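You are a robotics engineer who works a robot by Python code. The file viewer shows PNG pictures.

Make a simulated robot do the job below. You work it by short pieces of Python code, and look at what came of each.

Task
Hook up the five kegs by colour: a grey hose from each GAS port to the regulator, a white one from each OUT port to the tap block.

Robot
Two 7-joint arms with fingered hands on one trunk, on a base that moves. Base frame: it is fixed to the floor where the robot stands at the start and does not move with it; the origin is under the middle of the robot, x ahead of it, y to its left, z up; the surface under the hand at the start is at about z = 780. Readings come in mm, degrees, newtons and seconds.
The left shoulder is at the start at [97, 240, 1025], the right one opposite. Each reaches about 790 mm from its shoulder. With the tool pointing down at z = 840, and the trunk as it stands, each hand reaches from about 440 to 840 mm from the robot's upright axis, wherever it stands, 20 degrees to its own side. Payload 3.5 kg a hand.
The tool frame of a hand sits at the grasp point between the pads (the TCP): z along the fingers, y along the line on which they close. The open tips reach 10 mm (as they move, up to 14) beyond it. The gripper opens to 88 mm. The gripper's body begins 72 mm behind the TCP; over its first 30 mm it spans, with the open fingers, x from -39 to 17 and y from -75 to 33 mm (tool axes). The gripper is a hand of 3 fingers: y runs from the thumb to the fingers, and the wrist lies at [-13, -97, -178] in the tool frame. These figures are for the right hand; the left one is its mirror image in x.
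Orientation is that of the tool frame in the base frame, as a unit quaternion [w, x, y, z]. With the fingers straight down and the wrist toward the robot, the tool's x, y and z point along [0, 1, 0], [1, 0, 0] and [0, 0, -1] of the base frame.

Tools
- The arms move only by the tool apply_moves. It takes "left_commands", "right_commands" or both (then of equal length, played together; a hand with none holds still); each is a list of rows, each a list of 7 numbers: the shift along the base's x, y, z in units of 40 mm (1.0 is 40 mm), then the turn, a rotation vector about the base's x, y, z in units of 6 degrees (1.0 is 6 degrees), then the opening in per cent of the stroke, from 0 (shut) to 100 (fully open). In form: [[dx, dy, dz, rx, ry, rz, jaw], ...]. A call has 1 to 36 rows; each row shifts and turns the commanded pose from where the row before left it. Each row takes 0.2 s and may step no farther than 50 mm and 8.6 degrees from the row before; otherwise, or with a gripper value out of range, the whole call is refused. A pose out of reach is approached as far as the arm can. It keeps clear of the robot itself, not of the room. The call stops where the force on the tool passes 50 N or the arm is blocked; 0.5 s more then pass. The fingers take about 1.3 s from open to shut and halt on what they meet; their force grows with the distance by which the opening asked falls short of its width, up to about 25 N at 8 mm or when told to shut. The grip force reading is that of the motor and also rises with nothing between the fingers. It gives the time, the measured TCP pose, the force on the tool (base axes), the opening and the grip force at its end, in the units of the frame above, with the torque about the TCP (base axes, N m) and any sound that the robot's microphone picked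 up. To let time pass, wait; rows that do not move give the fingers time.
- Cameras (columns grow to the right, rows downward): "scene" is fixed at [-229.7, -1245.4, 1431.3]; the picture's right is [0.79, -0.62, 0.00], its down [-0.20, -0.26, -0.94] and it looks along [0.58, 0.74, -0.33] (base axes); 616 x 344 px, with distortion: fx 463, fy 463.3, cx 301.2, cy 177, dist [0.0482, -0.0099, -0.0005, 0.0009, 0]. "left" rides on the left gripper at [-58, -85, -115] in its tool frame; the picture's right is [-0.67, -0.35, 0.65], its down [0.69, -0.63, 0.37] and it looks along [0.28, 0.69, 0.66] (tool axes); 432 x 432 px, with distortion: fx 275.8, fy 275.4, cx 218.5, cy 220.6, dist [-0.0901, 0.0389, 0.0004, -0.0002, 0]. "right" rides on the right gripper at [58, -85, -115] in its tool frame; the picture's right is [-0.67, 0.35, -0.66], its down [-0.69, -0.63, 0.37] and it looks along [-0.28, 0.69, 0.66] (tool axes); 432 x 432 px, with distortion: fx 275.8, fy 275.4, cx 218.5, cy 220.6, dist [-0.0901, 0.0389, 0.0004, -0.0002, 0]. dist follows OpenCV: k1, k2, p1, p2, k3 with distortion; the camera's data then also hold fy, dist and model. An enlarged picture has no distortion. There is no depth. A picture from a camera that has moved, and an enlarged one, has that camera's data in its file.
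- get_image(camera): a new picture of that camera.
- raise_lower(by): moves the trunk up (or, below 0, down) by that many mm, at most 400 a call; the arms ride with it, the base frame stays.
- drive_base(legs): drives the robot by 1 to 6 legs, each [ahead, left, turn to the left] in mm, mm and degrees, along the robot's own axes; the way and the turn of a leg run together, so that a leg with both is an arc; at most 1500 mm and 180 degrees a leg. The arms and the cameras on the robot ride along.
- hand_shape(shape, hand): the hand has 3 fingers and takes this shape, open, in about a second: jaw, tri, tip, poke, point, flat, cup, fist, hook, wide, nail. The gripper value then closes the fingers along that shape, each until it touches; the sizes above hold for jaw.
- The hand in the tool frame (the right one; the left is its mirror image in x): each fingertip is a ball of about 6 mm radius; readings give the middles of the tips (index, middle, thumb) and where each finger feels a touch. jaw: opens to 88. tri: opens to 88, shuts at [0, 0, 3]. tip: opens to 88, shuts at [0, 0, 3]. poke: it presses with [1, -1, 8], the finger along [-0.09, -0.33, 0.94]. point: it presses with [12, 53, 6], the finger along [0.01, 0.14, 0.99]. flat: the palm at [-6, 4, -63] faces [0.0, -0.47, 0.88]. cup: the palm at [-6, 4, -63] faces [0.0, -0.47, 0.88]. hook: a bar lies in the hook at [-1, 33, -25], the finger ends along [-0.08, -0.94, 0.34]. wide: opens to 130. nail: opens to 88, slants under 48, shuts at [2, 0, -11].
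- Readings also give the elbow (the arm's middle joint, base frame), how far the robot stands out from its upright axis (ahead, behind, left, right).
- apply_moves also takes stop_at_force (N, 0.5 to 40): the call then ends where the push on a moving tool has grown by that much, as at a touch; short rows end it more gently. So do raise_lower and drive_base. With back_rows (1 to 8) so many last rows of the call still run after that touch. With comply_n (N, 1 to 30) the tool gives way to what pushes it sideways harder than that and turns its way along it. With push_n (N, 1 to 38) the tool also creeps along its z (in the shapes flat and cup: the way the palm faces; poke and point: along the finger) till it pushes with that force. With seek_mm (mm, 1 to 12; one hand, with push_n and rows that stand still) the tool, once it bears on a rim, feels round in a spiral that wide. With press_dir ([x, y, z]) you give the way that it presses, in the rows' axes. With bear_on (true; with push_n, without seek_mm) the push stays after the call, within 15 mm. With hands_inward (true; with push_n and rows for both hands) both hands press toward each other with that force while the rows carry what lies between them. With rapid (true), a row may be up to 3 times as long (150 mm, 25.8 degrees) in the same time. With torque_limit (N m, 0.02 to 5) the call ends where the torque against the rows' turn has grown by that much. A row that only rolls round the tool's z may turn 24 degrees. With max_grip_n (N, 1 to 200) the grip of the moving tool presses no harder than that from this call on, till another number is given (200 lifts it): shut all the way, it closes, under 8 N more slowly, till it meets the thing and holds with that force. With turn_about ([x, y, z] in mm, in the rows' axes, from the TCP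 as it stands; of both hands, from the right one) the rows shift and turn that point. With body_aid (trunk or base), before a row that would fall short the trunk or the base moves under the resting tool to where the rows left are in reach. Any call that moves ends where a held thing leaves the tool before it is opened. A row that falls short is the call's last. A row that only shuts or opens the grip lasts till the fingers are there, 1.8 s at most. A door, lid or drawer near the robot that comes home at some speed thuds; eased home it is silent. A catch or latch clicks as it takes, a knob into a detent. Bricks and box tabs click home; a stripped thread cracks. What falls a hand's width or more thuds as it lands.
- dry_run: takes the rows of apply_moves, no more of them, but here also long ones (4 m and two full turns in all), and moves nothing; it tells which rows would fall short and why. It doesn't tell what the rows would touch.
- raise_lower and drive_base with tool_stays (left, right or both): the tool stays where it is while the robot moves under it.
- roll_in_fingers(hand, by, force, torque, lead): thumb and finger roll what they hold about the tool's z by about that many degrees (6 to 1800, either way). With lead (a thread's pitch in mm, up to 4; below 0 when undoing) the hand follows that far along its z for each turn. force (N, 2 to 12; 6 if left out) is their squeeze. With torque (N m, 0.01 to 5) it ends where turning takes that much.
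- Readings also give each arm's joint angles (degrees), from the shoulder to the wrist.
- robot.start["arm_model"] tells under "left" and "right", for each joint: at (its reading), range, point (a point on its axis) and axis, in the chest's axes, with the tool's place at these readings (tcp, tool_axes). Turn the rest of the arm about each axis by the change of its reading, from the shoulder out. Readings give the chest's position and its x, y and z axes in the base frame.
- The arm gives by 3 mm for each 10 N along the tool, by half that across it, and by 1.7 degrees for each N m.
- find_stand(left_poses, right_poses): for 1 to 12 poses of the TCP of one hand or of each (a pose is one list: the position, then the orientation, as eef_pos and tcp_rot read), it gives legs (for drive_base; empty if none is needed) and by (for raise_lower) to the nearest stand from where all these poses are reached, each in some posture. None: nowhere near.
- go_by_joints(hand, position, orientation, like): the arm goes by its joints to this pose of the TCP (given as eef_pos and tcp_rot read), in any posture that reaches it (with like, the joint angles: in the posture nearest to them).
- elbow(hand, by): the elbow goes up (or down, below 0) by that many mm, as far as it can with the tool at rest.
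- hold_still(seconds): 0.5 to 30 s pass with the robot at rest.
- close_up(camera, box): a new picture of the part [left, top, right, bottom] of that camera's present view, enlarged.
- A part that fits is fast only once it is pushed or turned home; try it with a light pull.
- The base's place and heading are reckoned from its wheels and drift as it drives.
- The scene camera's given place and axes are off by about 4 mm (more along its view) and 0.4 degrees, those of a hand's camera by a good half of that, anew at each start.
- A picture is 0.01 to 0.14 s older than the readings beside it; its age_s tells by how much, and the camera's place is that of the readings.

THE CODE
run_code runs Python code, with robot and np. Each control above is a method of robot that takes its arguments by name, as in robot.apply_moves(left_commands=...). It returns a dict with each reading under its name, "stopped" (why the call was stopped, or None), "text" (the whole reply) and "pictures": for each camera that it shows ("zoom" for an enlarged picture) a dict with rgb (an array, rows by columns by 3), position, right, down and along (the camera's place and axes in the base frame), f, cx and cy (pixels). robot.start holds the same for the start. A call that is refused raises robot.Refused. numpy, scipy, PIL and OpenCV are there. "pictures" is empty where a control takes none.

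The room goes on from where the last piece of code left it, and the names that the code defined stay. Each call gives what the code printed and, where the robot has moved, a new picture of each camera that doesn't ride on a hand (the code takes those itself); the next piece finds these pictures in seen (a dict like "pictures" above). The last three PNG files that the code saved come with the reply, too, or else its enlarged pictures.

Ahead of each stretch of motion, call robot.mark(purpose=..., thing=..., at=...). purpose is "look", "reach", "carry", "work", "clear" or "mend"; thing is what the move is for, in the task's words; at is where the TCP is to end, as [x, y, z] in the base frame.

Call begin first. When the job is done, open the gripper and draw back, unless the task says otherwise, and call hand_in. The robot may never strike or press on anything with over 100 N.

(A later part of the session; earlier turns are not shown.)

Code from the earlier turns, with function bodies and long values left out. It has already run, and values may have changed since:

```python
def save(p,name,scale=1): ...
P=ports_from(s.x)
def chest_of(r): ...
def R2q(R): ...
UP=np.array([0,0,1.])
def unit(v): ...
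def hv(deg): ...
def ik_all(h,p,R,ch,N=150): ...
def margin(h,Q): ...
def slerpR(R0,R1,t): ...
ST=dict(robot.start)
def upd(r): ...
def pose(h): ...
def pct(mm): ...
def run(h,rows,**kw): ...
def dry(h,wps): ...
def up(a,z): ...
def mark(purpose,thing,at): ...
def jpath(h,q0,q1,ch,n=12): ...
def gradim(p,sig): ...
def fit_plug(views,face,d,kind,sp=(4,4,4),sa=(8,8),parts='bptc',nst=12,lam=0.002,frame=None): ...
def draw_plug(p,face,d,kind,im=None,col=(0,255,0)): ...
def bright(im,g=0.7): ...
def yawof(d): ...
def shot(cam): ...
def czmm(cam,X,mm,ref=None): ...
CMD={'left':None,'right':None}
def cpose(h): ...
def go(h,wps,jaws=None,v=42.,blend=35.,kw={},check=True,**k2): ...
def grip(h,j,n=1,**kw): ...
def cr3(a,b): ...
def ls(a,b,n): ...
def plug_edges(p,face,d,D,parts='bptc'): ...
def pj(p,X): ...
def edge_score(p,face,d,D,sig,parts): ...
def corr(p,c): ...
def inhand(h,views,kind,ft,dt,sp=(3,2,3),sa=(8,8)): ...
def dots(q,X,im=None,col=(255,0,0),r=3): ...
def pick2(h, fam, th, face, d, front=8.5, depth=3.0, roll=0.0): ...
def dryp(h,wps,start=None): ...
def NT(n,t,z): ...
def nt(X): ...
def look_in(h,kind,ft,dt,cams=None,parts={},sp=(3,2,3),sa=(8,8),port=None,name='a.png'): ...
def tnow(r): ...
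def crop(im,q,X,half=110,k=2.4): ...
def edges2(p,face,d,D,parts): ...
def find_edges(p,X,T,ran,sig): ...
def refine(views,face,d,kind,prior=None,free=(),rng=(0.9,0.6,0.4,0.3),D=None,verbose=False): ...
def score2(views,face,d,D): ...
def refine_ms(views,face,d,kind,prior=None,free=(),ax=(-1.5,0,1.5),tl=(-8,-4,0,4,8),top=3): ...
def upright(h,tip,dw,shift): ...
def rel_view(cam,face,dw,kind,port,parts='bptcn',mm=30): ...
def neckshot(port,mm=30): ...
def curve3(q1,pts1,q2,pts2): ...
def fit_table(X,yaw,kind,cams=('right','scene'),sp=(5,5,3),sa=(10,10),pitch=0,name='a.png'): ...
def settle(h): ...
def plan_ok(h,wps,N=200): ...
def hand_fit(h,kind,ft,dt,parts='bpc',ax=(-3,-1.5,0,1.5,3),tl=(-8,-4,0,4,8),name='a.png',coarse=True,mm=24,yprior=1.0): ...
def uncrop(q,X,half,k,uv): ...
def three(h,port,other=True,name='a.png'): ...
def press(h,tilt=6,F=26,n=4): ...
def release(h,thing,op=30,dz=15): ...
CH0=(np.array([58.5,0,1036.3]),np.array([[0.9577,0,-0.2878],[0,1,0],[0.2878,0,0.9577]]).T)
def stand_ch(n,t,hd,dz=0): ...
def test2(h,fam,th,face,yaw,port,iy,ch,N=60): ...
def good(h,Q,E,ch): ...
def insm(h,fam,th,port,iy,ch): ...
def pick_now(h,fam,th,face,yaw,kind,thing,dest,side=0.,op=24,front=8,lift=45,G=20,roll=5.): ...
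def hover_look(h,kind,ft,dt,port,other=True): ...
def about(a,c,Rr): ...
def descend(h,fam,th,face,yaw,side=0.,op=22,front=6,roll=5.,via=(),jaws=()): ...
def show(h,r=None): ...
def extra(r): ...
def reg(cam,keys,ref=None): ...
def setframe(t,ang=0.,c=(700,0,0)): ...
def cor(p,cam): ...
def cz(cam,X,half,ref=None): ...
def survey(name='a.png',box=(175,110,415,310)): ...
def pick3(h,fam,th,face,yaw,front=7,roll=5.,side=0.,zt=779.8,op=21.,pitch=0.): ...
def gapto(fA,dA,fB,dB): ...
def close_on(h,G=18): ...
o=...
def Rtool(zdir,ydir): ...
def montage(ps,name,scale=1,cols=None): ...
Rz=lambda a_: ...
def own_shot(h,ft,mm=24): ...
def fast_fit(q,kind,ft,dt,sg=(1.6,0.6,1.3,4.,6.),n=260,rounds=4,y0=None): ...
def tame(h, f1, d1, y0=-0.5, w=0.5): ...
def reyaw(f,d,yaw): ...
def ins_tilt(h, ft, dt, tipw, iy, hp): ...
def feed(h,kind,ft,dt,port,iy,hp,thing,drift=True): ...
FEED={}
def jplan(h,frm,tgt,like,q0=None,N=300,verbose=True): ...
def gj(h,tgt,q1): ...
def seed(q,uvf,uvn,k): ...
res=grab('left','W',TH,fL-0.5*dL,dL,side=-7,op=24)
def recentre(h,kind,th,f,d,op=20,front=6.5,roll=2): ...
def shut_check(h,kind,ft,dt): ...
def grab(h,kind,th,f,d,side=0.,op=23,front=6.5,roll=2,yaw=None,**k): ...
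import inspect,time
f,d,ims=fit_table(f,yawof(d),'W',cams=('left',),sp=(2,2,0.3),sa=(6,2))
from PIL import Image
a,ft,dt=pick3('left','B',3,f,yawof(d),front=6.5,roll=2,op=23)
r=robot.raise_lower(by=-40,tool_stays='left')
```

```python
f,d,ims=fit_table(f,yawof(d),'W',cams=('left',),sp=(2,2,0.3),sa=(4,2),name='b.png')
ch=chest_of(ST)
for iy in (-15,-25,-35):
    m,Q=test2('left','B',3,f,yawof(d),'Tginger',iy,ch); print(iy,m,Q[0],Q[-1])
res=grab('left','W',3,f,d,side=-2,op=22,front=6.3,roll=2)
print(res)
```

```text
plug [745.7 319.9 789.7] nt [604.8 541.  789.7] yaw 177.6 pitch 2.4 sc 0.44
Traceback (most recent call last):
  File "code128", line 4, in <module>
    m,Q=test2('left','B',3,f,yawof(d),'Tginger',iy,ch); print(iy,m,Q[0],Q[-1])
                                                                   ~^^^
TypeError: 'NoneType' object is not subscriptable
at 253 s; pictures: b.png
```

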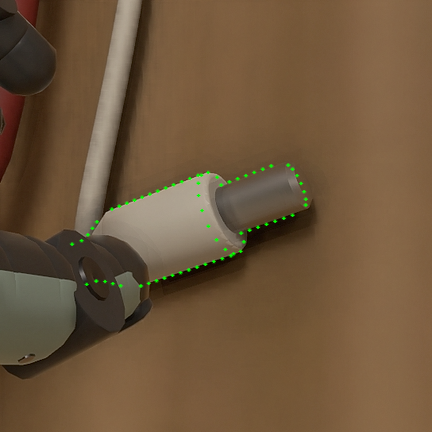

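```python
a,ft,dt=pick3('left','B',3,f,yawof(d),front=6.3,roll=2,op=22,side=-2)
print(dryp('left',[up(a,15),a]))
portT=P['Tginger']+np.array([-0.4,-1.2,-0.8])
for iy in (-15,-25,-35):
    b,tau=ins_tilt('left',ft,dt,portT+[0,0,12],iy,11)
    print(iy,tau,b[0])
    wps=[a,up(a,45),(NT(540,400,900),slerpR(a[1],b[1],0.6)),(NT(590,200,900),b[1]),b,up(b,-27)]
    print(dryp('left',wps))
```

```text
v 42 3 every row is in reach
left fingertips at the last pose, as now bent (base frame): [[751.0, 300.0, 788.0], [765.0, 300.0, 788.0], [758.0, 341.0, 787.0]]
True
-15 8.0 [ 652.2 -125.5  868.9]
v 42 18 left hand would fall short: row 17 (row 17: the arm would meet the robot's body; short by 19.0 mm and 0.0 degrees; another posture of the arm reaches the last pose; with body_aid the robot looks for a place from which the rows are in reach)
left fingertips at the last pose, as now bent (base frame): [[649.0, -147.0, 836.0], [652.0, -146.0, 850.0], [661.0, -106.0, 841.0]]
False
-25 8.0 [ 652.  -125.9  868.9]
v 42 18 every row is in reach
left fingertips at the last pose, as now bent (base frame): [[645.0, -146.0, 837.0], [648.0, -146.0, 850.0], [664.0, -108.0, 841.0]]
True
-35 8.0 [ 651.8 -126.3  868.9]
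v 42 19 every row is in reach
left fingertips at the last pose, as now bent (base frame): [[642.0, -145.0, 836.0], [645.0, -146.0, 850.0], [667.0, -111.0, 841.0]]
True
at 253 s; pictures: scene
```

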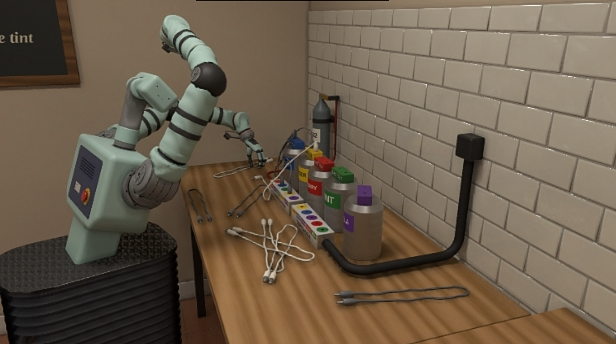

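```python
mark('reach','other plug of the ginger white hose',a[0])
res=grab('left','W',3,f,d,side=-2,op=22,front=6.3,roll=2)
print(res)
```

```text
t 255.1  l p [757.6, 320.2, 792.2] F [0.2, -0.6, 0.3] w 23.3 gf 0.0 q [114, 39, -122, 31, -32, 93, 59] ez 1020
   err [ 0.4 -0.6 -0.1] ang 0.54 rows 7
t 255.9  l p [756.0, 320.9, 790.3] F [0.8, -0.2, 1.6] w 23.4 gf 0.0 q [114, 39, -122, 32, -32, 92, 60] ez 1022
   | left_touch: [-, -, [-3.3, -21.6, 10.1]]
   above nominal -0.5 xy [-1.2  0.1]
t 257.1  l p [756.0, 321.2, 790.3] F [-0.4, -0.2, 0.7] w 11.9 gf 5.6 q [114, 39, -122, 32, -32, 92, 60] ez 1022
   | left_touch: [[-5.2, 5.7, 3.0], [10.2, 5.4, 3.2], [-1.3, -11.5, 5.2]]
inhand [-7.8  0.6  5.6] yaw -1.5 pitch 3.8 z0 5.1 y0 0.8 sc 0.200 [0.67]
GRIP DOUBTFUL
(array([-8.2, -0.1,  4.7]), array([-1. , -0. ,  0.1]), np.False_)
at 257 s; pictures: scene, a.png
```

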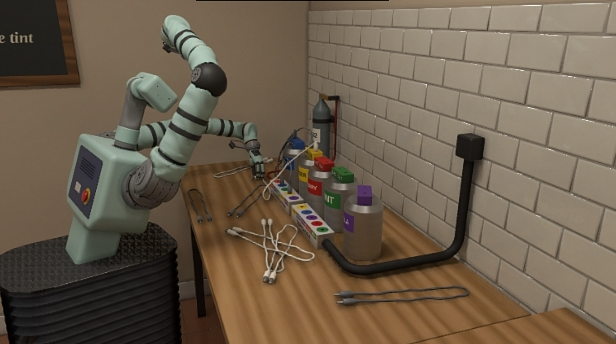

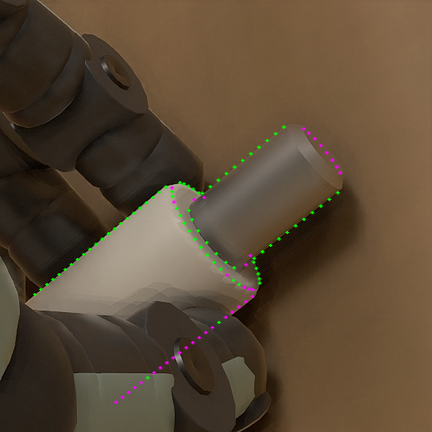

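```python
FT,DT=np.array([-9.4,0,2.8]),unit(np.array([-1,0,0.05])); IY=-27
b,tau=ins_tilt('left',FT,DT,portT+[0,0,12],IY,11); print(tau)
s=pose('left')
wps=[up(s,50),(NT(530,400,910),slerpR(s[1],b[1],0.65)),(NT(570,190,910),b[1]),b]
mark('carry','white hose plug to the tap block ginger port',b[0])
r=go('left',wps,kw=dict(max_grip_n=16))
print(hover_look('left','W',FT,DT,portT))
```

```text
8.137594773888253
t 262.1  l p [649.5, -127.2, 868.9] F [0.4, -0.3, 0.9] w 9.0 gf 16.1 q [129, 12, -111, 78, -18, -33, 75] ez 1064
   | left_touch: [[-3.6, 6.5, 2.8], [8.6, 5.6, 3.7], [-0.3, -8.4, 1.8]]
   err [-1.2 -1.8  1.7] ang 0.37 rows 19
inhand [-7.2  2.4  6.6] [-0.996, 0.075, 0.044] z0 6.3 y0 1.9 sc 0.163 [0.59]
tip-port [ 0.8 -6.7 15.2] [-0.162, 0.005, -0.987]
(array([-7.2,  2.4,  6.6]), array([-1. ,  0.1,  0. ]))
at 262 s; pictures: scene, a.png
```

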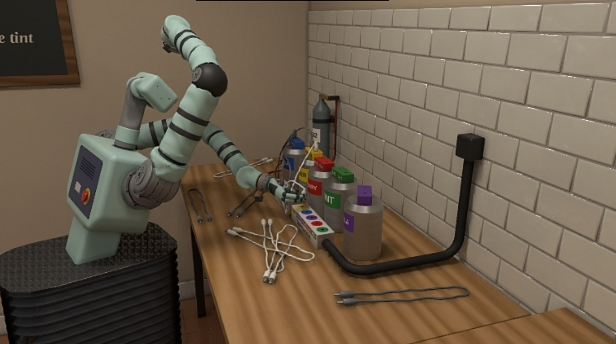

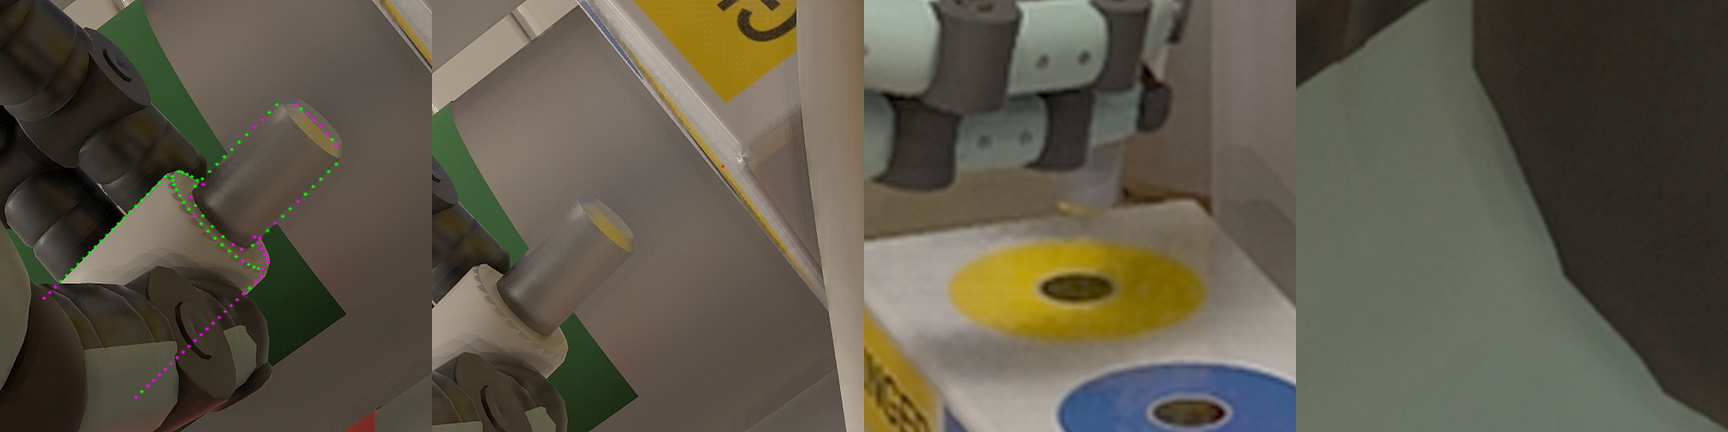

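```python
FT,DT=np.array([-8.3,0.4,3.8]),unit(np.array([-1,0.05,0.044]))
d=feed('left','W',FT,DT,portT,IY,11,'white hose plug into the tap block ginger port')
print(d)
three('left',portT)
```

```text
inhand [-7.3  2.2  6.3] yaw 4.3 pitch 2.3 z0 6.0 y0 1.7 sc 0.163 [0.51]
poor fit or pivoted
None
at 262 s; pictures: a.png
```

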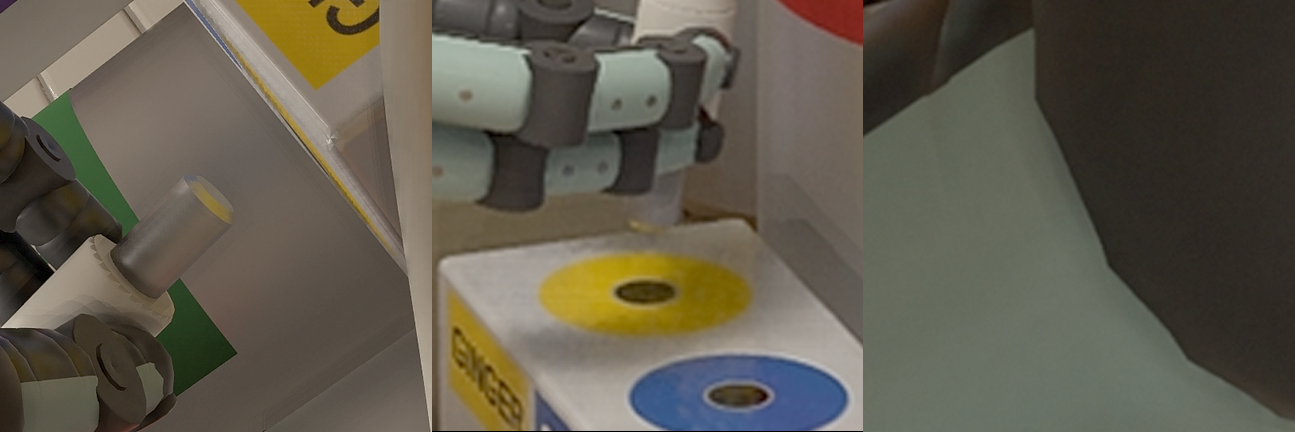

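```python
import dis
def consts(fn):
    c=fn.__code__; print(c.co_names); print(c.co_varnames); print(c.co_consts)
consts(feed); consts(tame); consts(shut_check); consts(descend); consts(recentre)
import io
buf=io.StringIO(); dis.dis(feed,file=buf); t=buf.getvalue()
print('\n'.join(l.split(None,1)[-1][-50:] for l in t.splitlines() if '(' in l and ('LOAD' in l or 'STORE' in l or 'COMPARE' in l or 'BINARY' in l))[:0])
toks=[i.argrepr if i.argrepr else i.opname for i in dis.get_instructions(feed) if i.opname not in('RESUME','PUSH_NULL','POP_TOP','CACHE','PRECALL')]
print(' '.join(toks))
```

```text
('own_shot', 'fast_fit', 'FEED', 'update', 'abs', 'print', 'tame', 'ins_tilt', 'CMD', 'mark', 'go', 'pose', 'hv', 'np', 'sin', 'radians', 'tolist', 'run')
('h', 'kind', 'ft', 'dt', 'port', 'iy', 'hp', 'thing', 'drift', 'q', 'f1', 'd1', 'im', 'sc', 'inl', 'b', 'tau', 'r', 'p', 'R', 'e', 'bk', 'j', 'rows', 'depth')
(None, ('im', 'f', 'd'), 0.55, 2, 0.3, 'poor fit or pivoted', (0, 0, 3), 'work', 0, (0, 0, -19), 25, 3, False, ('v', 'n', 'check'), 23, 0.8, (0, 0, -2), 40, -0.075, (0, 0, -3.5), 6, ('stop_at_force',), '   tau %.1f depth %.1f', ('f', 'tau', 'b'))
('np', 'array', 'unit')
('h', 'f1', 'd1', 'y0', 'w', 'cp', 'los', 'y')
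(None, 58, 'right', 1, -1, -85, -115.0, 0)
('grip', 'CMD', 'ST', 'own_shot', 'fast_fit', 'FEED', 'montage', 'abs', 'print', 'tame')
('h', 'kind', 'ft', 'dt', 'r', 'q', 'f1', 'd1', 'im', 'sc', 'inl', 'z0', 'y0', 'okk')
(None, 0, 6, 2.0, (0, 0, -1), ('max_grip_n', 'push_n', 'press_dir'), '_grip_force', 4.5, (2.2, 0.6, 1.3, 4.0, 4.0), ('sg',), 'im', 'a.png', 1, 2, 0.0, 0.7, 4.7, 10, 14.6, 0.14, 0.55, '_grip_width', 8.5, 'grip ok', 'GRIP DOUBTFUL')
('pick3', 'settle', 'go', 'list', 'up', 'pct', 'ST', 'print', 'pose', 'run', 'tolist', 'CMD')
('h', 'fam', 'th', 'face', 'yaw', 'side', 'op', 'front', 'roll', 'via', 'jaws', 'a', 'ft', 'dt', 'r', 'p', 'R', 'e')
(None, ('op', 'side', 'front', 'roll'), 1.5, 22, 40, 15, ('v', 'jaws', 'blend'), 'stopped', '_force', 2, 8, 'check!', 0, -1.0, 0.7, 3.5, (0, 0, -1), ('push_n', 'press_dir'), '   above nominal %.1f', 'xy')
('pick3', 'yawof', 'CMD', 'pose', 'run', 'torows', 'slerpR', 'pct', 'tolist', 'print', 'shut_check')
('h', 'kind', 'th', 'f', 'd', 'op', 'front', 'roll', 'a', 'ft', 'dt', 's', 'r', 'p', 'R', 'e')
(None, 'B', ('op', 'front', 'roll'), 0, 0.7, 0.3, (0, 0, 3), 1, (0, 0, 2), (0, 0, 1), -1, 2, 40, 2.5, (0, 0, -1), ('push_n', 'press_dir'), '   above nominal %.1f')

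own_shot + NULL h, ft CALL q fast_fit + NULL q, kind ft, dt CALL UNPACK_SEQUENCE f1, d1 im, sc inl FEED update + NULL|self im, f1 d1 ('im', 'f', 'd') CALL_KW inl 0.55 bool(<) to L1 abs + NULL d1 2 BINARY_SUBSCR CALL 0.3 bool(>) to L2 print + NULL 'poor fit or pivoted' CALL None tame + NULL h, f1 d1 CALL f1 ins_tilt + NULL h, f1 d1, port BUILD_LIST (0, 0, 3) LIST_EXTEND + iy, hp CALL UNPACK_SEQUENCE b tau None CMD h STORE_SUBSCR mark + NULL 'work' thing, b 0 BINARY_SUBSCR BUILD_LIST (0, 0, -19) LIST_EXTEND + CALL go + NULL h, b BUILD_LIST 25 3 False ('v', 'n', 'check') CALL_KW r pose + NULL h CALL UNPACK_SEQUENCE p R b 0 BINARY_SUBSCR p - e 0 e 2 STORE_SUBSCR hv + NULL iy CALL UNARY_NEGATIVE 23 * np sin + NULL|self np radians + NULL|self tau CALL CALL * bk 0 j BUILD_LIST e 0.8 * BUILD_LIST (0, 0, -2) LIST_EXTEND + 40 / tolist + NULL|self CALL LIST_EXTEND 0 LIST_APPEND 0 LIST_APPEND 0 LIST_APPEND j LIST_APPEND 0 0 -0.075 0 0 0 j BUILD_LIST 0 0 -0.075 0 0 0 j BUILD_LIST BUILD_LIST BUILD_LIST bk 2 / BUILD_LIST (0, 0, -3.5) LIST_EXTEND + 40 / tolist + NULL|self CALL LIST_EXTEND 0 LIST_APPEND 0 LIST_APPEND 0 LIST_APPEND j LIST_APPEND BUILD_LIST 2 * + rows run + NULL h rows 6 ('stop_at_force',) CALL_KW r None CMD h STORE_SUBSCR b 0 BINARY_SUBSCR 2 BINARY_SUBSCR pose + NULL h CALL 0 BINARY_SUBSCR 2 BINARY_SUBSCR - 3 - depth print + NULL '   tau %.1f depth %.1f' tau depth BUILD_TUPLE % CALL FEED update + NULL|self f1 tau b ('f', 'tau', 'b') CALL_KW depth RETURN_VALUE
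at 262 s; pictures: none, as the robot has not moved
```

```python
def feed2(h,f1,d1,port,iy,hp,thing):
    b,tau=ins_tilt(h,f1,d1,port+[0,0,3],iy,hp); CMD[h]=None
    mark('work',thing,b[0]+[0,0,-19])
    r=go(h,[b],v=25,n=3,check=False)
    p,R=pose(h); e=b[0]-p; e[2]=0
    bk=-hv(iy)*23*np.sin(np.radians(tau))*0; j=0
    rows=[[*((e*0.8+[0,0,-2])/40).tolist(),0,0,0,j],[0,0,-0.075,0,0,0,j],[0,0,-0.075,0,0,0,j]]+[[*((bk/2+[0,0,-3.5])/40).tolist(),0,0,0,j]]*2
    r=run(h,rows,stop_at_force=6); CMD[h]=None
    depth=b[0][2]-pose(h)[0][2]-3
    print('   tau %.1f depth %.1f'%(tau,depth)); FEED.update(f=f1,tau=tau,b=b); return depth
d=feed2('left',np.array([-8.2,0.5,3.9]),unit(np.array([-1,0.06,0.04])),portT,IY,11,'white hose plug into the tap block ginger port')
three('left',portT)
```

```text
t 263.9  l p [650.6, -124.0, 856.5] F [0.4, -1.2, -0.1] w 9.0 gf 16.5 q [130, 11, -113, 78, -17, -33, 73] ez 1065
   | left_touch: [[-4.4, 7.2, 2.6], [8.1, 6.3, 3.0], [0.2, -7.9, 2.4]]
   err [ 0.9  0.9 -0.7] ang 0.14 rows 3
t 265.2 stopped in row 4 (left hand): the force on the tool changed by as much as was asked; the commanded pose now lies on the row's line, as far along as the tool got l p [649.0, -124.8, 851.5] F [-0.3, -1.1, -1.1] w 9.3 gf 16.6 q [129, 11, -113, 78, -17, -33, 72] ez 1059
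   | left_touch: [[-4.2, 7.1, 3.1], [8.8, 6.2, 2.8], [0.1, -7.7, 1.9]]
   tau 8.7 depth 2.7
at 265 s; pictures: scene, a.png
```

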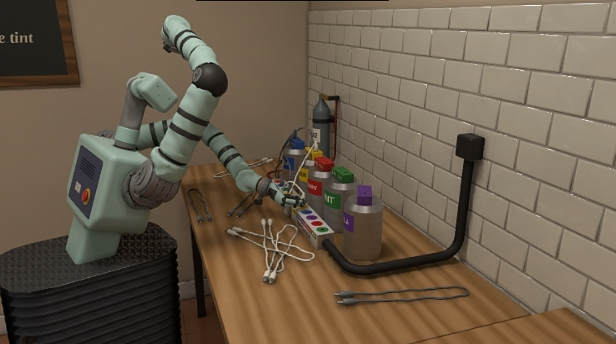

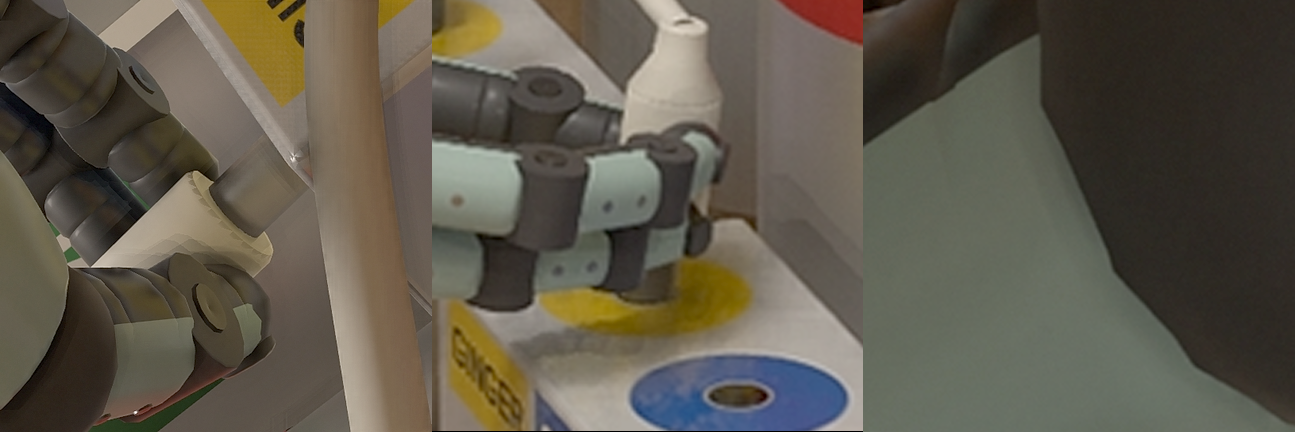

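```python
bk=-hv(IY)*4.0
rows=[[*(bk/3/40).tolist(),0,0,0,0]]*3+[[0,0,0,0,0,0,0]]*2
r=run('left',rows,push_n=5,press_dir=[0,0,-1],max_grip_n=9); CMD['left']=None
three('left',portT)
```

```text
t 266.4  l p [647.8, -123.9, 848.9] F [0.3, -1.9, 4.2] w 9.0 gf 9.3 q [128, 11, -113, 79, -17, -34, 72] ez 1058
   | left_touch: [[-6.4, 7.3, 3.0], [9.9, 5.7, 2.3], [0.8, -7.8, 3.7]]
at 266 s; pictures: scene, a.png
```

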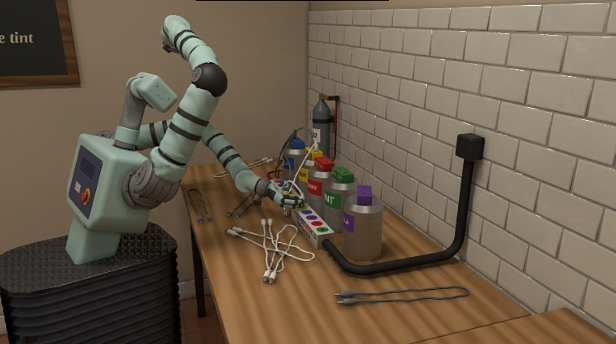

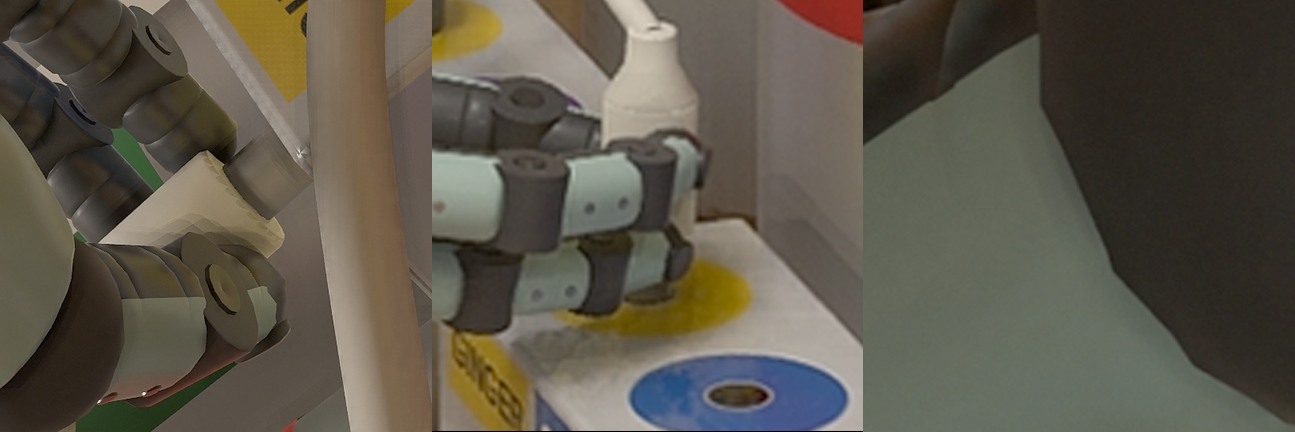

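```python
q=own_shot('left',np.array([-7.,0,3])); f1,d1,im,sc,inl=fast_fit(q,'W',np.array([-7.,0,3]),unit(np.array([-1,0.03,0.12])),sg=(2.2,0.6,1.5,5,7))
p,R=pose('left'); f2=tame('left',f1,d1,w=0.5)
print('face',p+R@f2-portT,'dir',R@d1,'tip',p+R@(f2+15.6*d1)-portT)
montage([im,czmm('scene',portT+[0,0,22],35)['rgb']],'a.png')
```

```text
inhand [-7.4  0.4  3.1] yaw 7.3 pitch 10.8 z0 1.7 y0 -0.6 sc 0.137 [0.42]
face [-0.3  0.1 11.1] dir [-0.  -0.1 -1. ] tip [-0.7 -0.8 -4.5]
at 266 s; pictures: a.png
```

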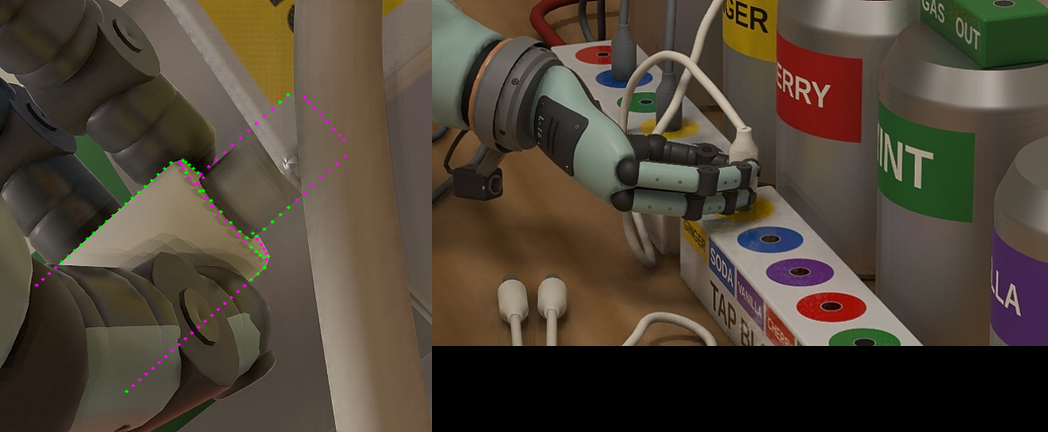

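```python
rows=[[0,-0.4/40,-2/40,0,0,0,0]]*2+[[0,0,0,0,0,0,0]]*2
r=run('left',rows,push_n=9,press_dir=[0,0,-1],max_grip_n=18); CMD['left']=None
three('left',portT)
```

```text
t 267.6  l p [646.3, -124.1, 843.1] F [0.9, -2.2, 5.9] w 8.0 gf 17.9 q [128, 10, -113, 78, -17, -34, 72] ez 1053
   | left_touch: [[-6.1, 7.6, 3.2], [10.3, 6.0, 4.2], [1.0, -8.1, 2.3]]
at 268 s; pictures: scene, a.png
```

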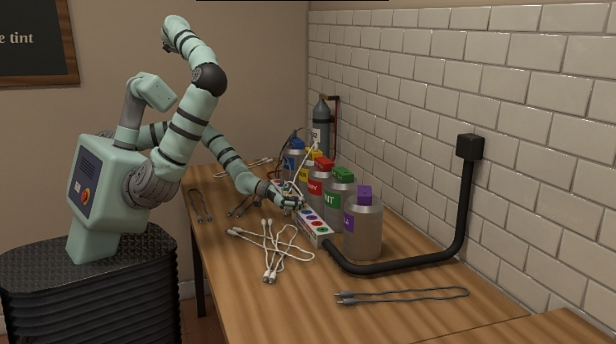

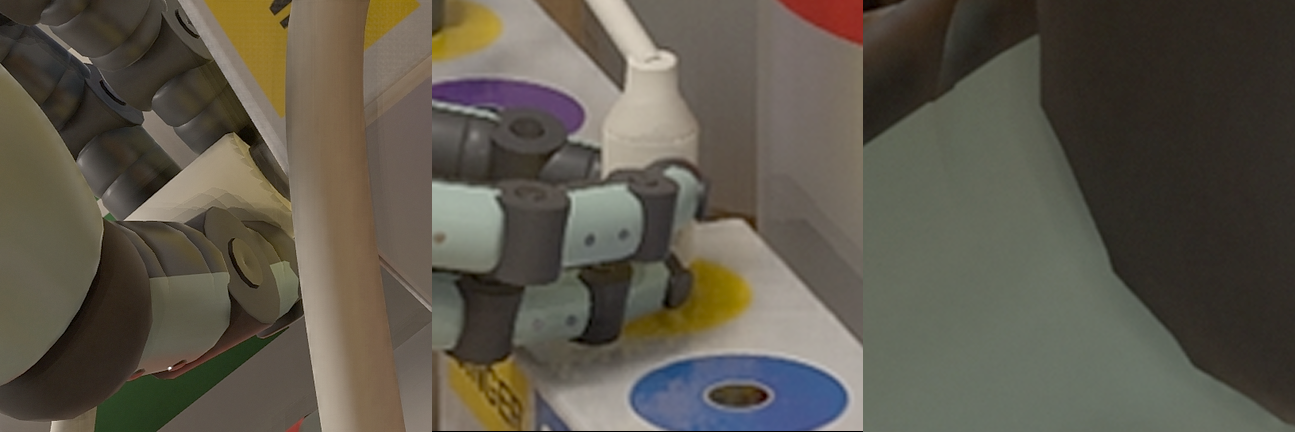

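```python
def regrip_press(h,port,thing,hgt=19.5,zc=2.2,op=20.,tilt=6):
    p,R=pose(h); tgt=port+[0,0,hgt]-R@np.array([0,0,zc]); e=tgt-p; print('shift',e)
    mark('work',thing,tgt)
    run(h,[[0,0,0,0,0,0,pct(op)]]+[[*(e/2/40).tolist(),0,0,0,pct(op)]]*2); CMD[h]=None
    run(h,[[0,0,0,0,0,0,0]],max_grip_n=25); CMD[h]=None
    return press(h,tilt=tilt)
sn=regrip_press('left',portT,'white hose plug into the tap block ginger port',tilt=3); print(sn)
if sn: release('left','white hose plug in the tap block')
three('left',portT)
```

```text
shift [1.4 0.2 6.8]
t 269.4  l p [647.6, -124.0, 849.1] F [-0.1, -0.8, -0.2] w 21.4 gf 0.0 q [128, 11, -113, 79, -17, -34, 72] ez 1059
t 270.7  l p [648.1, -123.1, 848.1] F [0.5, 0.2, -1.1] w 10.1 gf 25.5 q [128, 11, -113, 79, -17, -34, 72] ez 1055
   | left_touch: [[-2.7, 8.7, 2.8], [9.7, 6.3, 3.3], [-0.1, -7.3, 2.1]]
t 272.2  l p [646.7, -122.8, 837.5] F [-1.8, 0.7, 22.8] w 10.0 gf 25.5 q [126, 10, -112, 76, -19, -31, 72] ez 1047
   | left_touch: [[-0.7, 8.2, 3.0], [9.7, 7.3, 2.8], [5.1, -6.9, 1.6]]
   | heard: snap
[[-0.7, 11.2, 3.1], [9.8, 11.0, 2.9], [4.7, -10.1, 0.4]]
True
t 273.4  l p [646.7, -123.7, 842.3] F [0.2, -0.6, -0.4] w 30.8 gf 0.1 q [128, 11, -112, 78, -17, -30, 71] ez 1058
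at 273 s; pictures: scene, a.png
```

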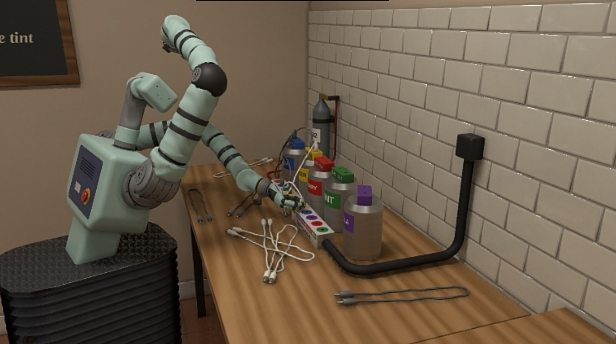

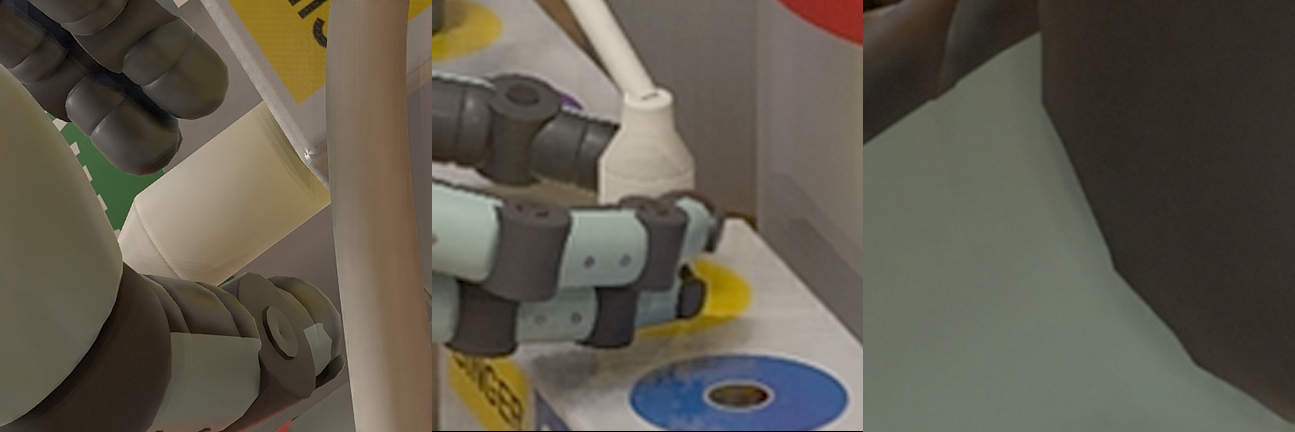

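```python
survey('a.png')
q=czmm('scene',NT(520,280,800),200); save(q,'b.png',2)
q2=shot('right'); save(q2,'c.png',2)
```

```text
at 273 s; pictures: a.png, b.png, c.png
```

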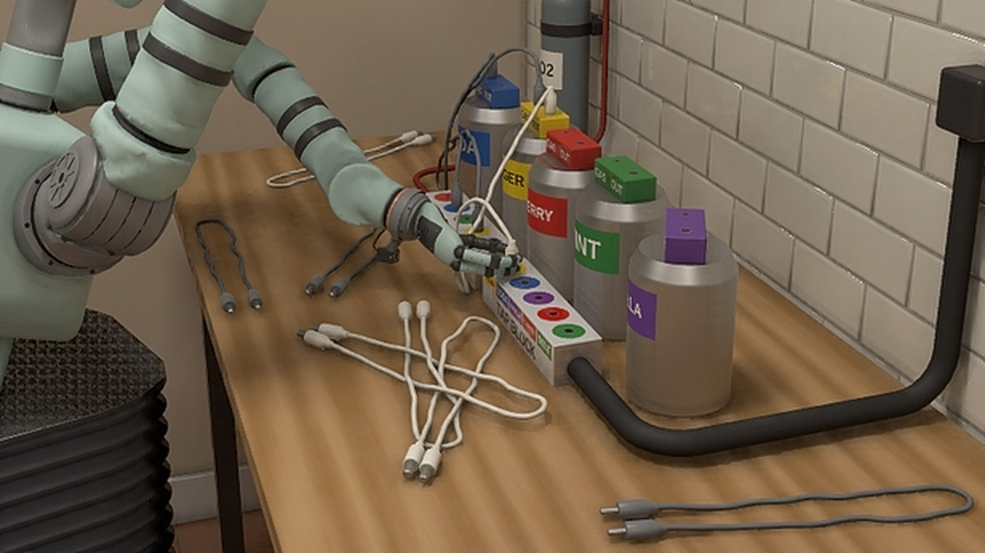

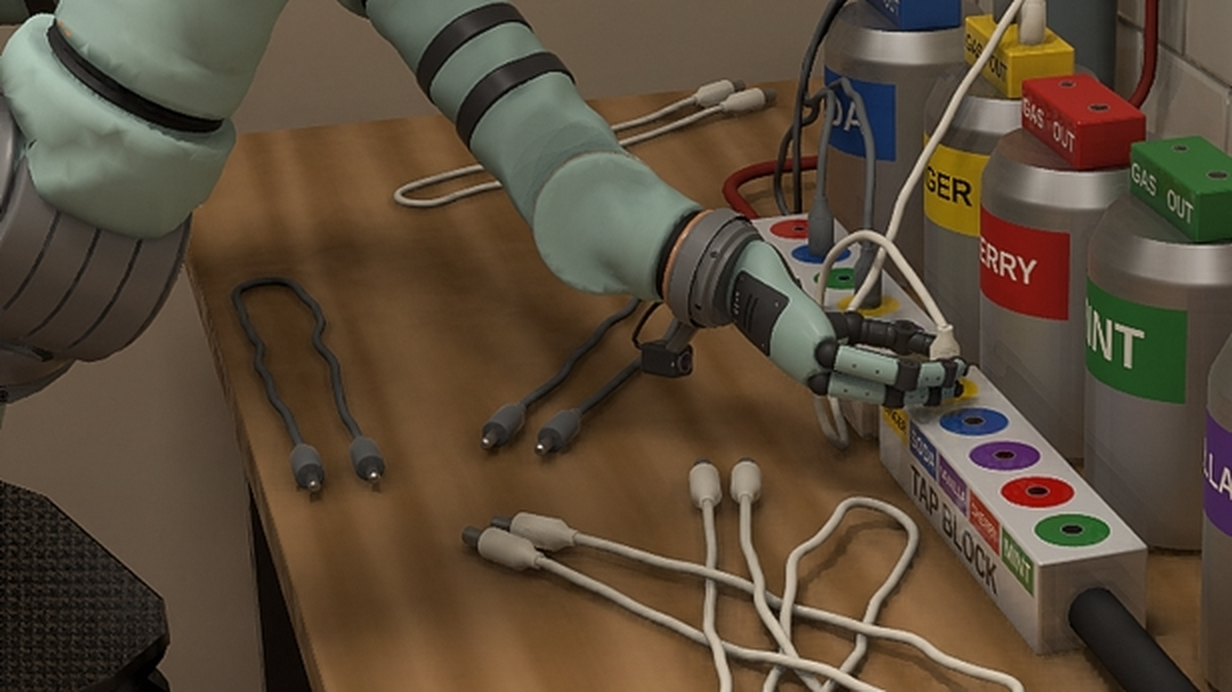

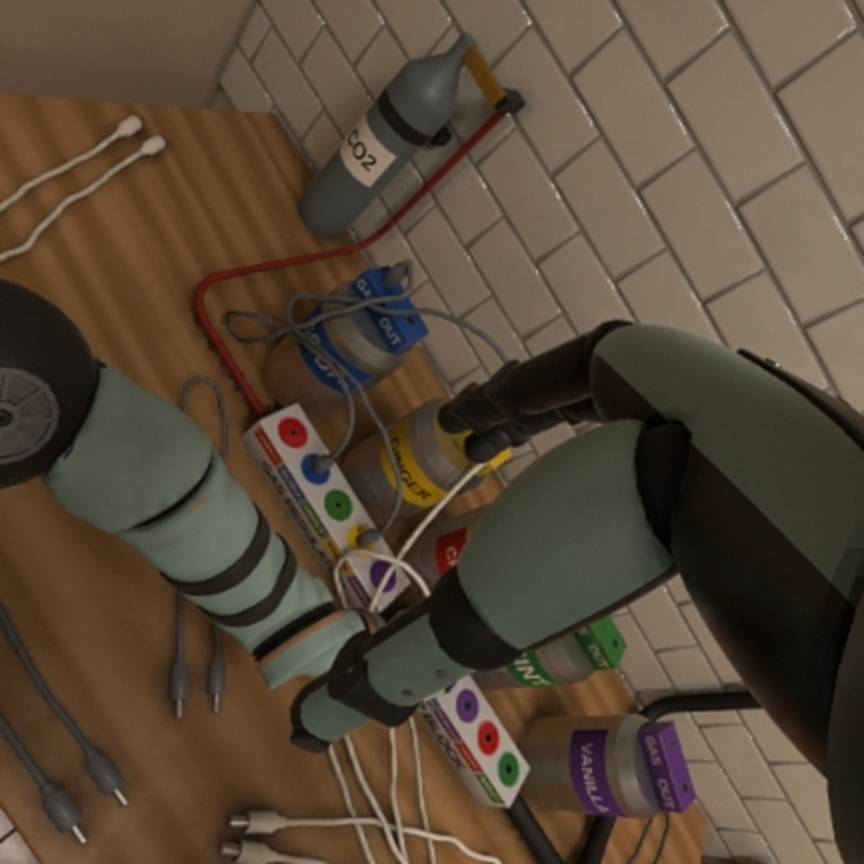

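```python
def toks(fn): return ' '.join(i.argrepr if i.argrepr else i.opname for i in dis.get_instructions(fn) if i.opname not in('RESUME','PUSH_NULL','POP_TOP','CACHE','PRECALL'))
print(toks(test2)); print(); print(toks(insm)); print(); print(toks(stand_ch)); print(); print(toks(chest_of)); print(); print(toks(plan_ok)); print(); print(toks(jplan))
```

```text
pick3 + NULL h, fam th, face 0 BINARY_SUBSCR face 1 BINARY_SUBSCR 788 BUILD_LIST yaw CALL UNPACK_SEQUENCE a, ft dt ins_pose + NULL h, fam th P port BINARY_SUBSCR iy, ft dt CALL b up + NULL a 60 CALL a1 up + NULL b 45 CALL b1 a, b BUILD_TUPLE GET_ITER to L3 pz ik_all + NULL h BUILD_LIST pz LIST_EXTEND ch LIST_APPEND N LIST_APPEND INTRINSIC_LIST_TO_TUPLE CALL_FUNCTION_EX UNPACK_SEQUENCE Q E len + NULL Q CALL TO_BOOL to L2 good + NULL h Q E ch CALL any + NULL|self CALL TO_BOOL to L2 to L1 (-50, None) END_FOR chain + NULL h, a BUILD_LIST seg + NULL a, a1 CALL + seg + NULL a1, b1 max + NULL len + NULL seg + NULL a1, b1 CALL CALL 2 * 3 // 3 CALL ('n',) CALL_KW + seg + NULL b1, b CALL + ch, N 36 ('N', 'jump') CALL_KW RETURN_VALUE

ins_pose + NULL h, fam th P port BINARY_SUBSCR iy CALL b ik_all + NULL h BUILD_LIST b LIST_EXTEND ch LIST_APPEND 80 LIST_APPEND INTRINSIC_LIST_TO_TUPLE CALL_FUNCTION_EX UNPACK_SEQUENCE Q, E len + NULL Q CALL TO_BOOL to L1 Q good + NULL h, Q E, ch CALL BINARY_SUBSCR Q len + NULL Q CALL TO_BOOL to L2 round + NULL margin + NULL h, Q CALL max + NULL|self CALL CALL RETURN_VALUE -1 RETURN_VALUE

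Rot from_euler + NULL|self 'z' hd 18.6 - True ('degrees',) CALL_KW as_matrix + NULL|self CALL Rz NT + NULL n, t dz CALL Rz CH0 0 BINARY_SUBSCR @ + Rz CH0 1 BINARY_SUBSCR @ BUILD_TUPLE RETURN_VALUE

np array + NULL|self r 'chest position' BINARY_SUBSCR float CALL np array + NULL|self r 'chest axes' BINARY_SUBSCR float CALL T BUILD_TUPLE RETURN_VALUE

pose + NULL h CALL BUILD_LIST poses wps GET_ITER to L2 w, poses seg + NULL poses -1 BINARY_SUBSCR w CALL += poses to L1 END_FOR chain + NULL h, poses chest_of + NULL ST CALL np array + NULL|self ST h '_joint angles' + BINARY_SUBSCR CALL N ('q0', 'N') CALL_KW UNPACK_SEQUENCE v, path print + NULL 'chain' v, path to L3 None CALL path RETURN_VALUE path -1 BINARY_SUBSCR round + NULL|self CALL CALL path RETURN_VALUE

chest_of + NULL ST CALL ch ik_all + NULL h BUILD_LIST tgt LIST_EXTEND ch LIST_APPEND N LIST_APPEND INTRINSIC_LIST_TO_TUPLE CALL_FUNCTION_EX UNPACK_SEQUENCE Q, E good + NULL h, Q E, ch CALL margin + NULL h, Q CALL 12 > & g, Q g BINARY_SUBSCR Q, Q np argmin + NULL|self np linalg norm + NULL|self Q, like - 1 ('axis',) CALL_KW CALL BINARY_SUBSCR q1 np array + NULL|self q0 to L1 ST h '_joint angles' + BINARY_SUBSCR to L2 q0 CALL q0 frm to L3 ik + NULL h BUILD_LIST frm LIST_EXTEND q0 LIST_APPEND ch LIST_APPEND INTRINSIC_LIST_TO_TUPLE CALL_FUNCTION_EX 0 BINARY_SUBSCR q0 jpath + NULL h, q0 q1, ch 10 CALL jp verbose TO_BOOL to L6 print + NULL 'q1' q1 round + NULL|self CALL CALL jp GET_ITER to L5 r_ print + NULL '  tcp' nt + NULL r_ None 3 BINARY_SLICE CALL round + NULL|self CALL 'wrist' nt + NULL r_ 3 6 BINARY_SLICE CALL round + NULL|self CALL 'elbow' nt + NULL r_ 6 9 BINARY_SLICE CALL round + NULL|self CALL 'cam' nt + NULL r_ 9 None BINARY_SLICE CALL round + NULL|self CALL CALL to L4 END_FOR q1 RETURN_VALUE
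at 273 s; pictures: none, as the robot has not moved
```

```python
def pickm(h,face,yaw,ch,N=60):
    a,ft,dt=pick3(h,'B',3,[face[0],face[1],788],yaw,front=6.5,roll=2)
    Q,E=ik_all(h,*a,ch,N)
    if len(Q)==0: return -1
    Q=Q[good(h,Q,E,ch)]
    return round(margin(h,Q).max()) if len(Q) else -1
PL={'G3':((478,58),-140),'G4':((390,70),-106),'G5':((440,-545),150),'W1':((955,505),8),'W3':((545,-63),60),'W4':((418,-55),112),'W5':((348,-355),-135)}
for k,(xy,yw) in PL.items(): print(k,nt(np.r_[xy,788]).round(),yw+18.6)
t0=time.time()
print(CH0)
ports=['Gcherry','Gmint','Gvanilla','Ovanilla','Rcherry','Rmint','Rvanilla','Tsoda','Tmint']
print('stand      ',*[f'{k:>4}' for k in PL],'|',*[f'{k[:4]:>5}' for k in ports])
for (n,t,hd) in [(5,165,18.6),(5,165,0),(5,50,0),(5,-50,0),(5,-150,0),(5,-250,0),(5,-150,-15),(5,-50,-15),(5,50,-15),(5,165,-15),(5,300,-15),(5,380,-28)]:
    ch=stand_ch(n,t,hd,-30)
    print(f'{n:3d}{t:5d}{hd:6.0f}',*[f'{pickm("left",xy,yw,ch,40):4d}' for xy,yw in PL.values()],'|',*[f'{max(insm("left","B",3,k,iy,ch) for iy in (-38,-18.6,0)):5d}' for k in ports])
    if time.time()-t0>100: break
```

```text
G3 [435. 207. 788.] -121.4
G4 [347. 191. 788.] -87.4
G5 [ 591. -376.  788.] 168.6
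W1 [744. 783. 788.] 26.6
W3 [537. 114. 788.] 78.6
W4 [414.  81. 788.] 130.6
W5 [ 443. -225.  788.] -116.4
(array([  58.5,    0. , 1036.3]), array([[ 1. ,  0. ,  0.3],
       [ 0. ,  1. ,  0. ],
       [-0.3,  0. ,  1. ]]))
stand         G3   G4   G5   W1   W3   W4   W5 |  Gche  Gmin  Gvan  Ovan  Rche  Rmin  Rvan  Tsod  Tmin
  5  165    19   26   12   -1   -1   -1   18   -1 |    35    -1    -1    -1    67    59    48    26    -1
  5  165     0    8   -1   -1   -1   -1   50   -1 |    68    49    -1    -1    49    45    46    57    30
  5   50     0   10   -1   -1   -1   33   45   23 |    66    67    35    28    63    51    45    47    53
  5  -50     0   14   -1   -1   -1   37   38   41 |    71    70    56    52    60    64    52    45    49
  5 -150     0   23   -1   -1   -1   34   38   23 |    62    69    70    66    63    61    65    49    44
  5 -250     0   40   10   23   -1   32   43   10 |    66    63    68    62    53    64    63    60    47
  5 -150   -15   18   -1   40   -1   36   27    9 |    71    59    52    48    62    63    59    40    32
  5  -50   -15    5   -1   -1   -1   42   24   26 |    57    53    58    58    65    57    43    33    33
  5   50   -15   -1   -1   -1   -1   40   28   42 |    50    54    66    61    56    42    34    32    48
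  5  165   -15    1   -1   -1   -1   41   42   19 |    50    63    39    26    40    33    32    43    56
  5  300   -15   10   11   -1   -1   -1   48   -1 |    61    52    -1    -1    32    33    44    56    25
  5  380   -28   11   17   -1   44   -1   54   -1 |    61    58    -1    -1    23    28    44    59    30
at 273 s; pictures: none, as the robot has not moved
```

```python
t0=time.time()
PL2={k:v for k,v in PL.items() if k!='W1'}
print('stand      ',*[f'{k:>4}' for k in PL2])
for n in (5,-60):
  for hd in (-10,0,10):
    for t in (-200,-260,-320):
        ch=stand_ch(n,t,hd,-30)
        print(f'{n:3d}{t:5d}{hd:6.0f}',*[f'{pickm("left",xy,yw,ch,40):4d}' for xy,yw in PL2.values()],'|',*[f'{max(insm("left","B",3,k,iy,ch) for iy in (-18.6,0)):5d}' for k in ('Osoda','Gvanilla','Rcherry','Tmint')])
print(time.time()-t0)
```

```text
stand         G3   G4   G5   W3   W4   W5
  5 -200   -10   28    1   43   32   33    6 |    40    45    71    26
  5 -260   -10   39   13   58   34   39    0 |    -1    44    51    27
  5 -320   -10   46   26   67   37   44    3 |    -1    45    -1    31
  5 -200     0   31    2   -1   33   40   16 |    32    57    68    34
  5 -260     0   42   12   29   32   44    9 |    -1    55    49    35
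  5 -320     0   50   24   47   31   49    5 |    -1    55    -1    37
  5 -200    10   34    7   -1   27   49   26 |    -1    59    62    45
  5 -260    10   44   15   -1   26   52   19 |    -1    66    40    44
  5 -320    10   56   26   -1   28   48   15 |    -1    67    -1    46
-60 -200   -10   39    8   -1   30   48   18 |    -1    64    55    41
-60 -260   -10   48   18   -1   29   52   13 |    -1    63    19    42
-60 -320   -10   47   30   35   27   45   10 |    -1    64    -1    46
-60 -200     0   42   11   -1   19   54   29 |    -1    63    49    51
-60 -260     0   51   20   -1   18   47   22 |    -1    69    -1    51
-60 -320     0   58   31   -1   -1   44   19 |    -1    69    -1    54
-60 -200    10   47   16   -1   -1   50   40 |    -1    40    34    63
-60 -260    10   55   24   -1   -1   47   33 |    -1    50    -1    63
-60 -320    10   59   35   -1   -1   38   30 |    -1    56    -1    65
5.344379186630249
at 273 s; pictures: none, as the robot has not moved
```

```python
def stand_now():
    x,y,hd=ST['robot x, y, heading']; return nt(np.array([x,y,0.])),hd+18.6
def arc_leg(n,t,hd):
    x,y,h0=ST['robot x, y, heading']; X=NT(n,t,0); dv=Rz(-h0)@(X-np.array([x,y,0.])); th=np.radians(hd-18.6-h0)
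    if abs(th)<1e-4: V=np.eye(2)
    else: V=np.array([[np.sin(th),-(1-np.cos(th))],[1-np.cos(th),np.sin(th)]])/th
    al=np.linalg.solve(V,dv[:2]); return [float(al[0]),float(al[1]),float(np.degrees(th))]
print(stand_now(),arc_leg(0,-280,-3))
ch=stand_ch(0,-280,-3,-40)
for k,(xy,yw) in PL2.items(): print(k,pickm('left',xy,yw,ch),end='; ')
for k in ('Gvanilla','Rvanilla','Gmint','Rmint','Rcherry'): print(k,[insm('left','B',3,k,iy,ch) for iy in (-38,-18.6,0,15)])
s=pose('left')
wps=[(s[0]-s[1][:,2]*45+UP*4,s[1]),(s[0]-hv(IY)*90+UP*90,s[1])]
mark('clear','white hose plug in the tap block',wps[-1][0])
r=go('left',wps)
```

```text
(array([  7.1, 163.6,   0. ]), 18.400000000000002) [-66.83584902765315, -441.2180470456614, -21.400000000000002]
G3 46; G4 15; G5 44; W3 31; W4 45; W5 5; Gvanilla [67, 53, 48, 50]
Rvanilla [46, 68, 51, 42]
Gmint [54, 65, 53, 49]
Rmint [-1, 47, 70, 58]
Rcherry [-1, -1, 40, 61]
t 275.2  l p [567.4, -83.1, 931.7] F [0.5, 1.3, -0.3] w 30.9 gf 0.0 q [146, 23, -111, 106, 4, -41, 69] ez 1165
   err [ 0.9 -0.3 -0.6] ang 0.14 rows 6
at 275 s; pictures: scene
```

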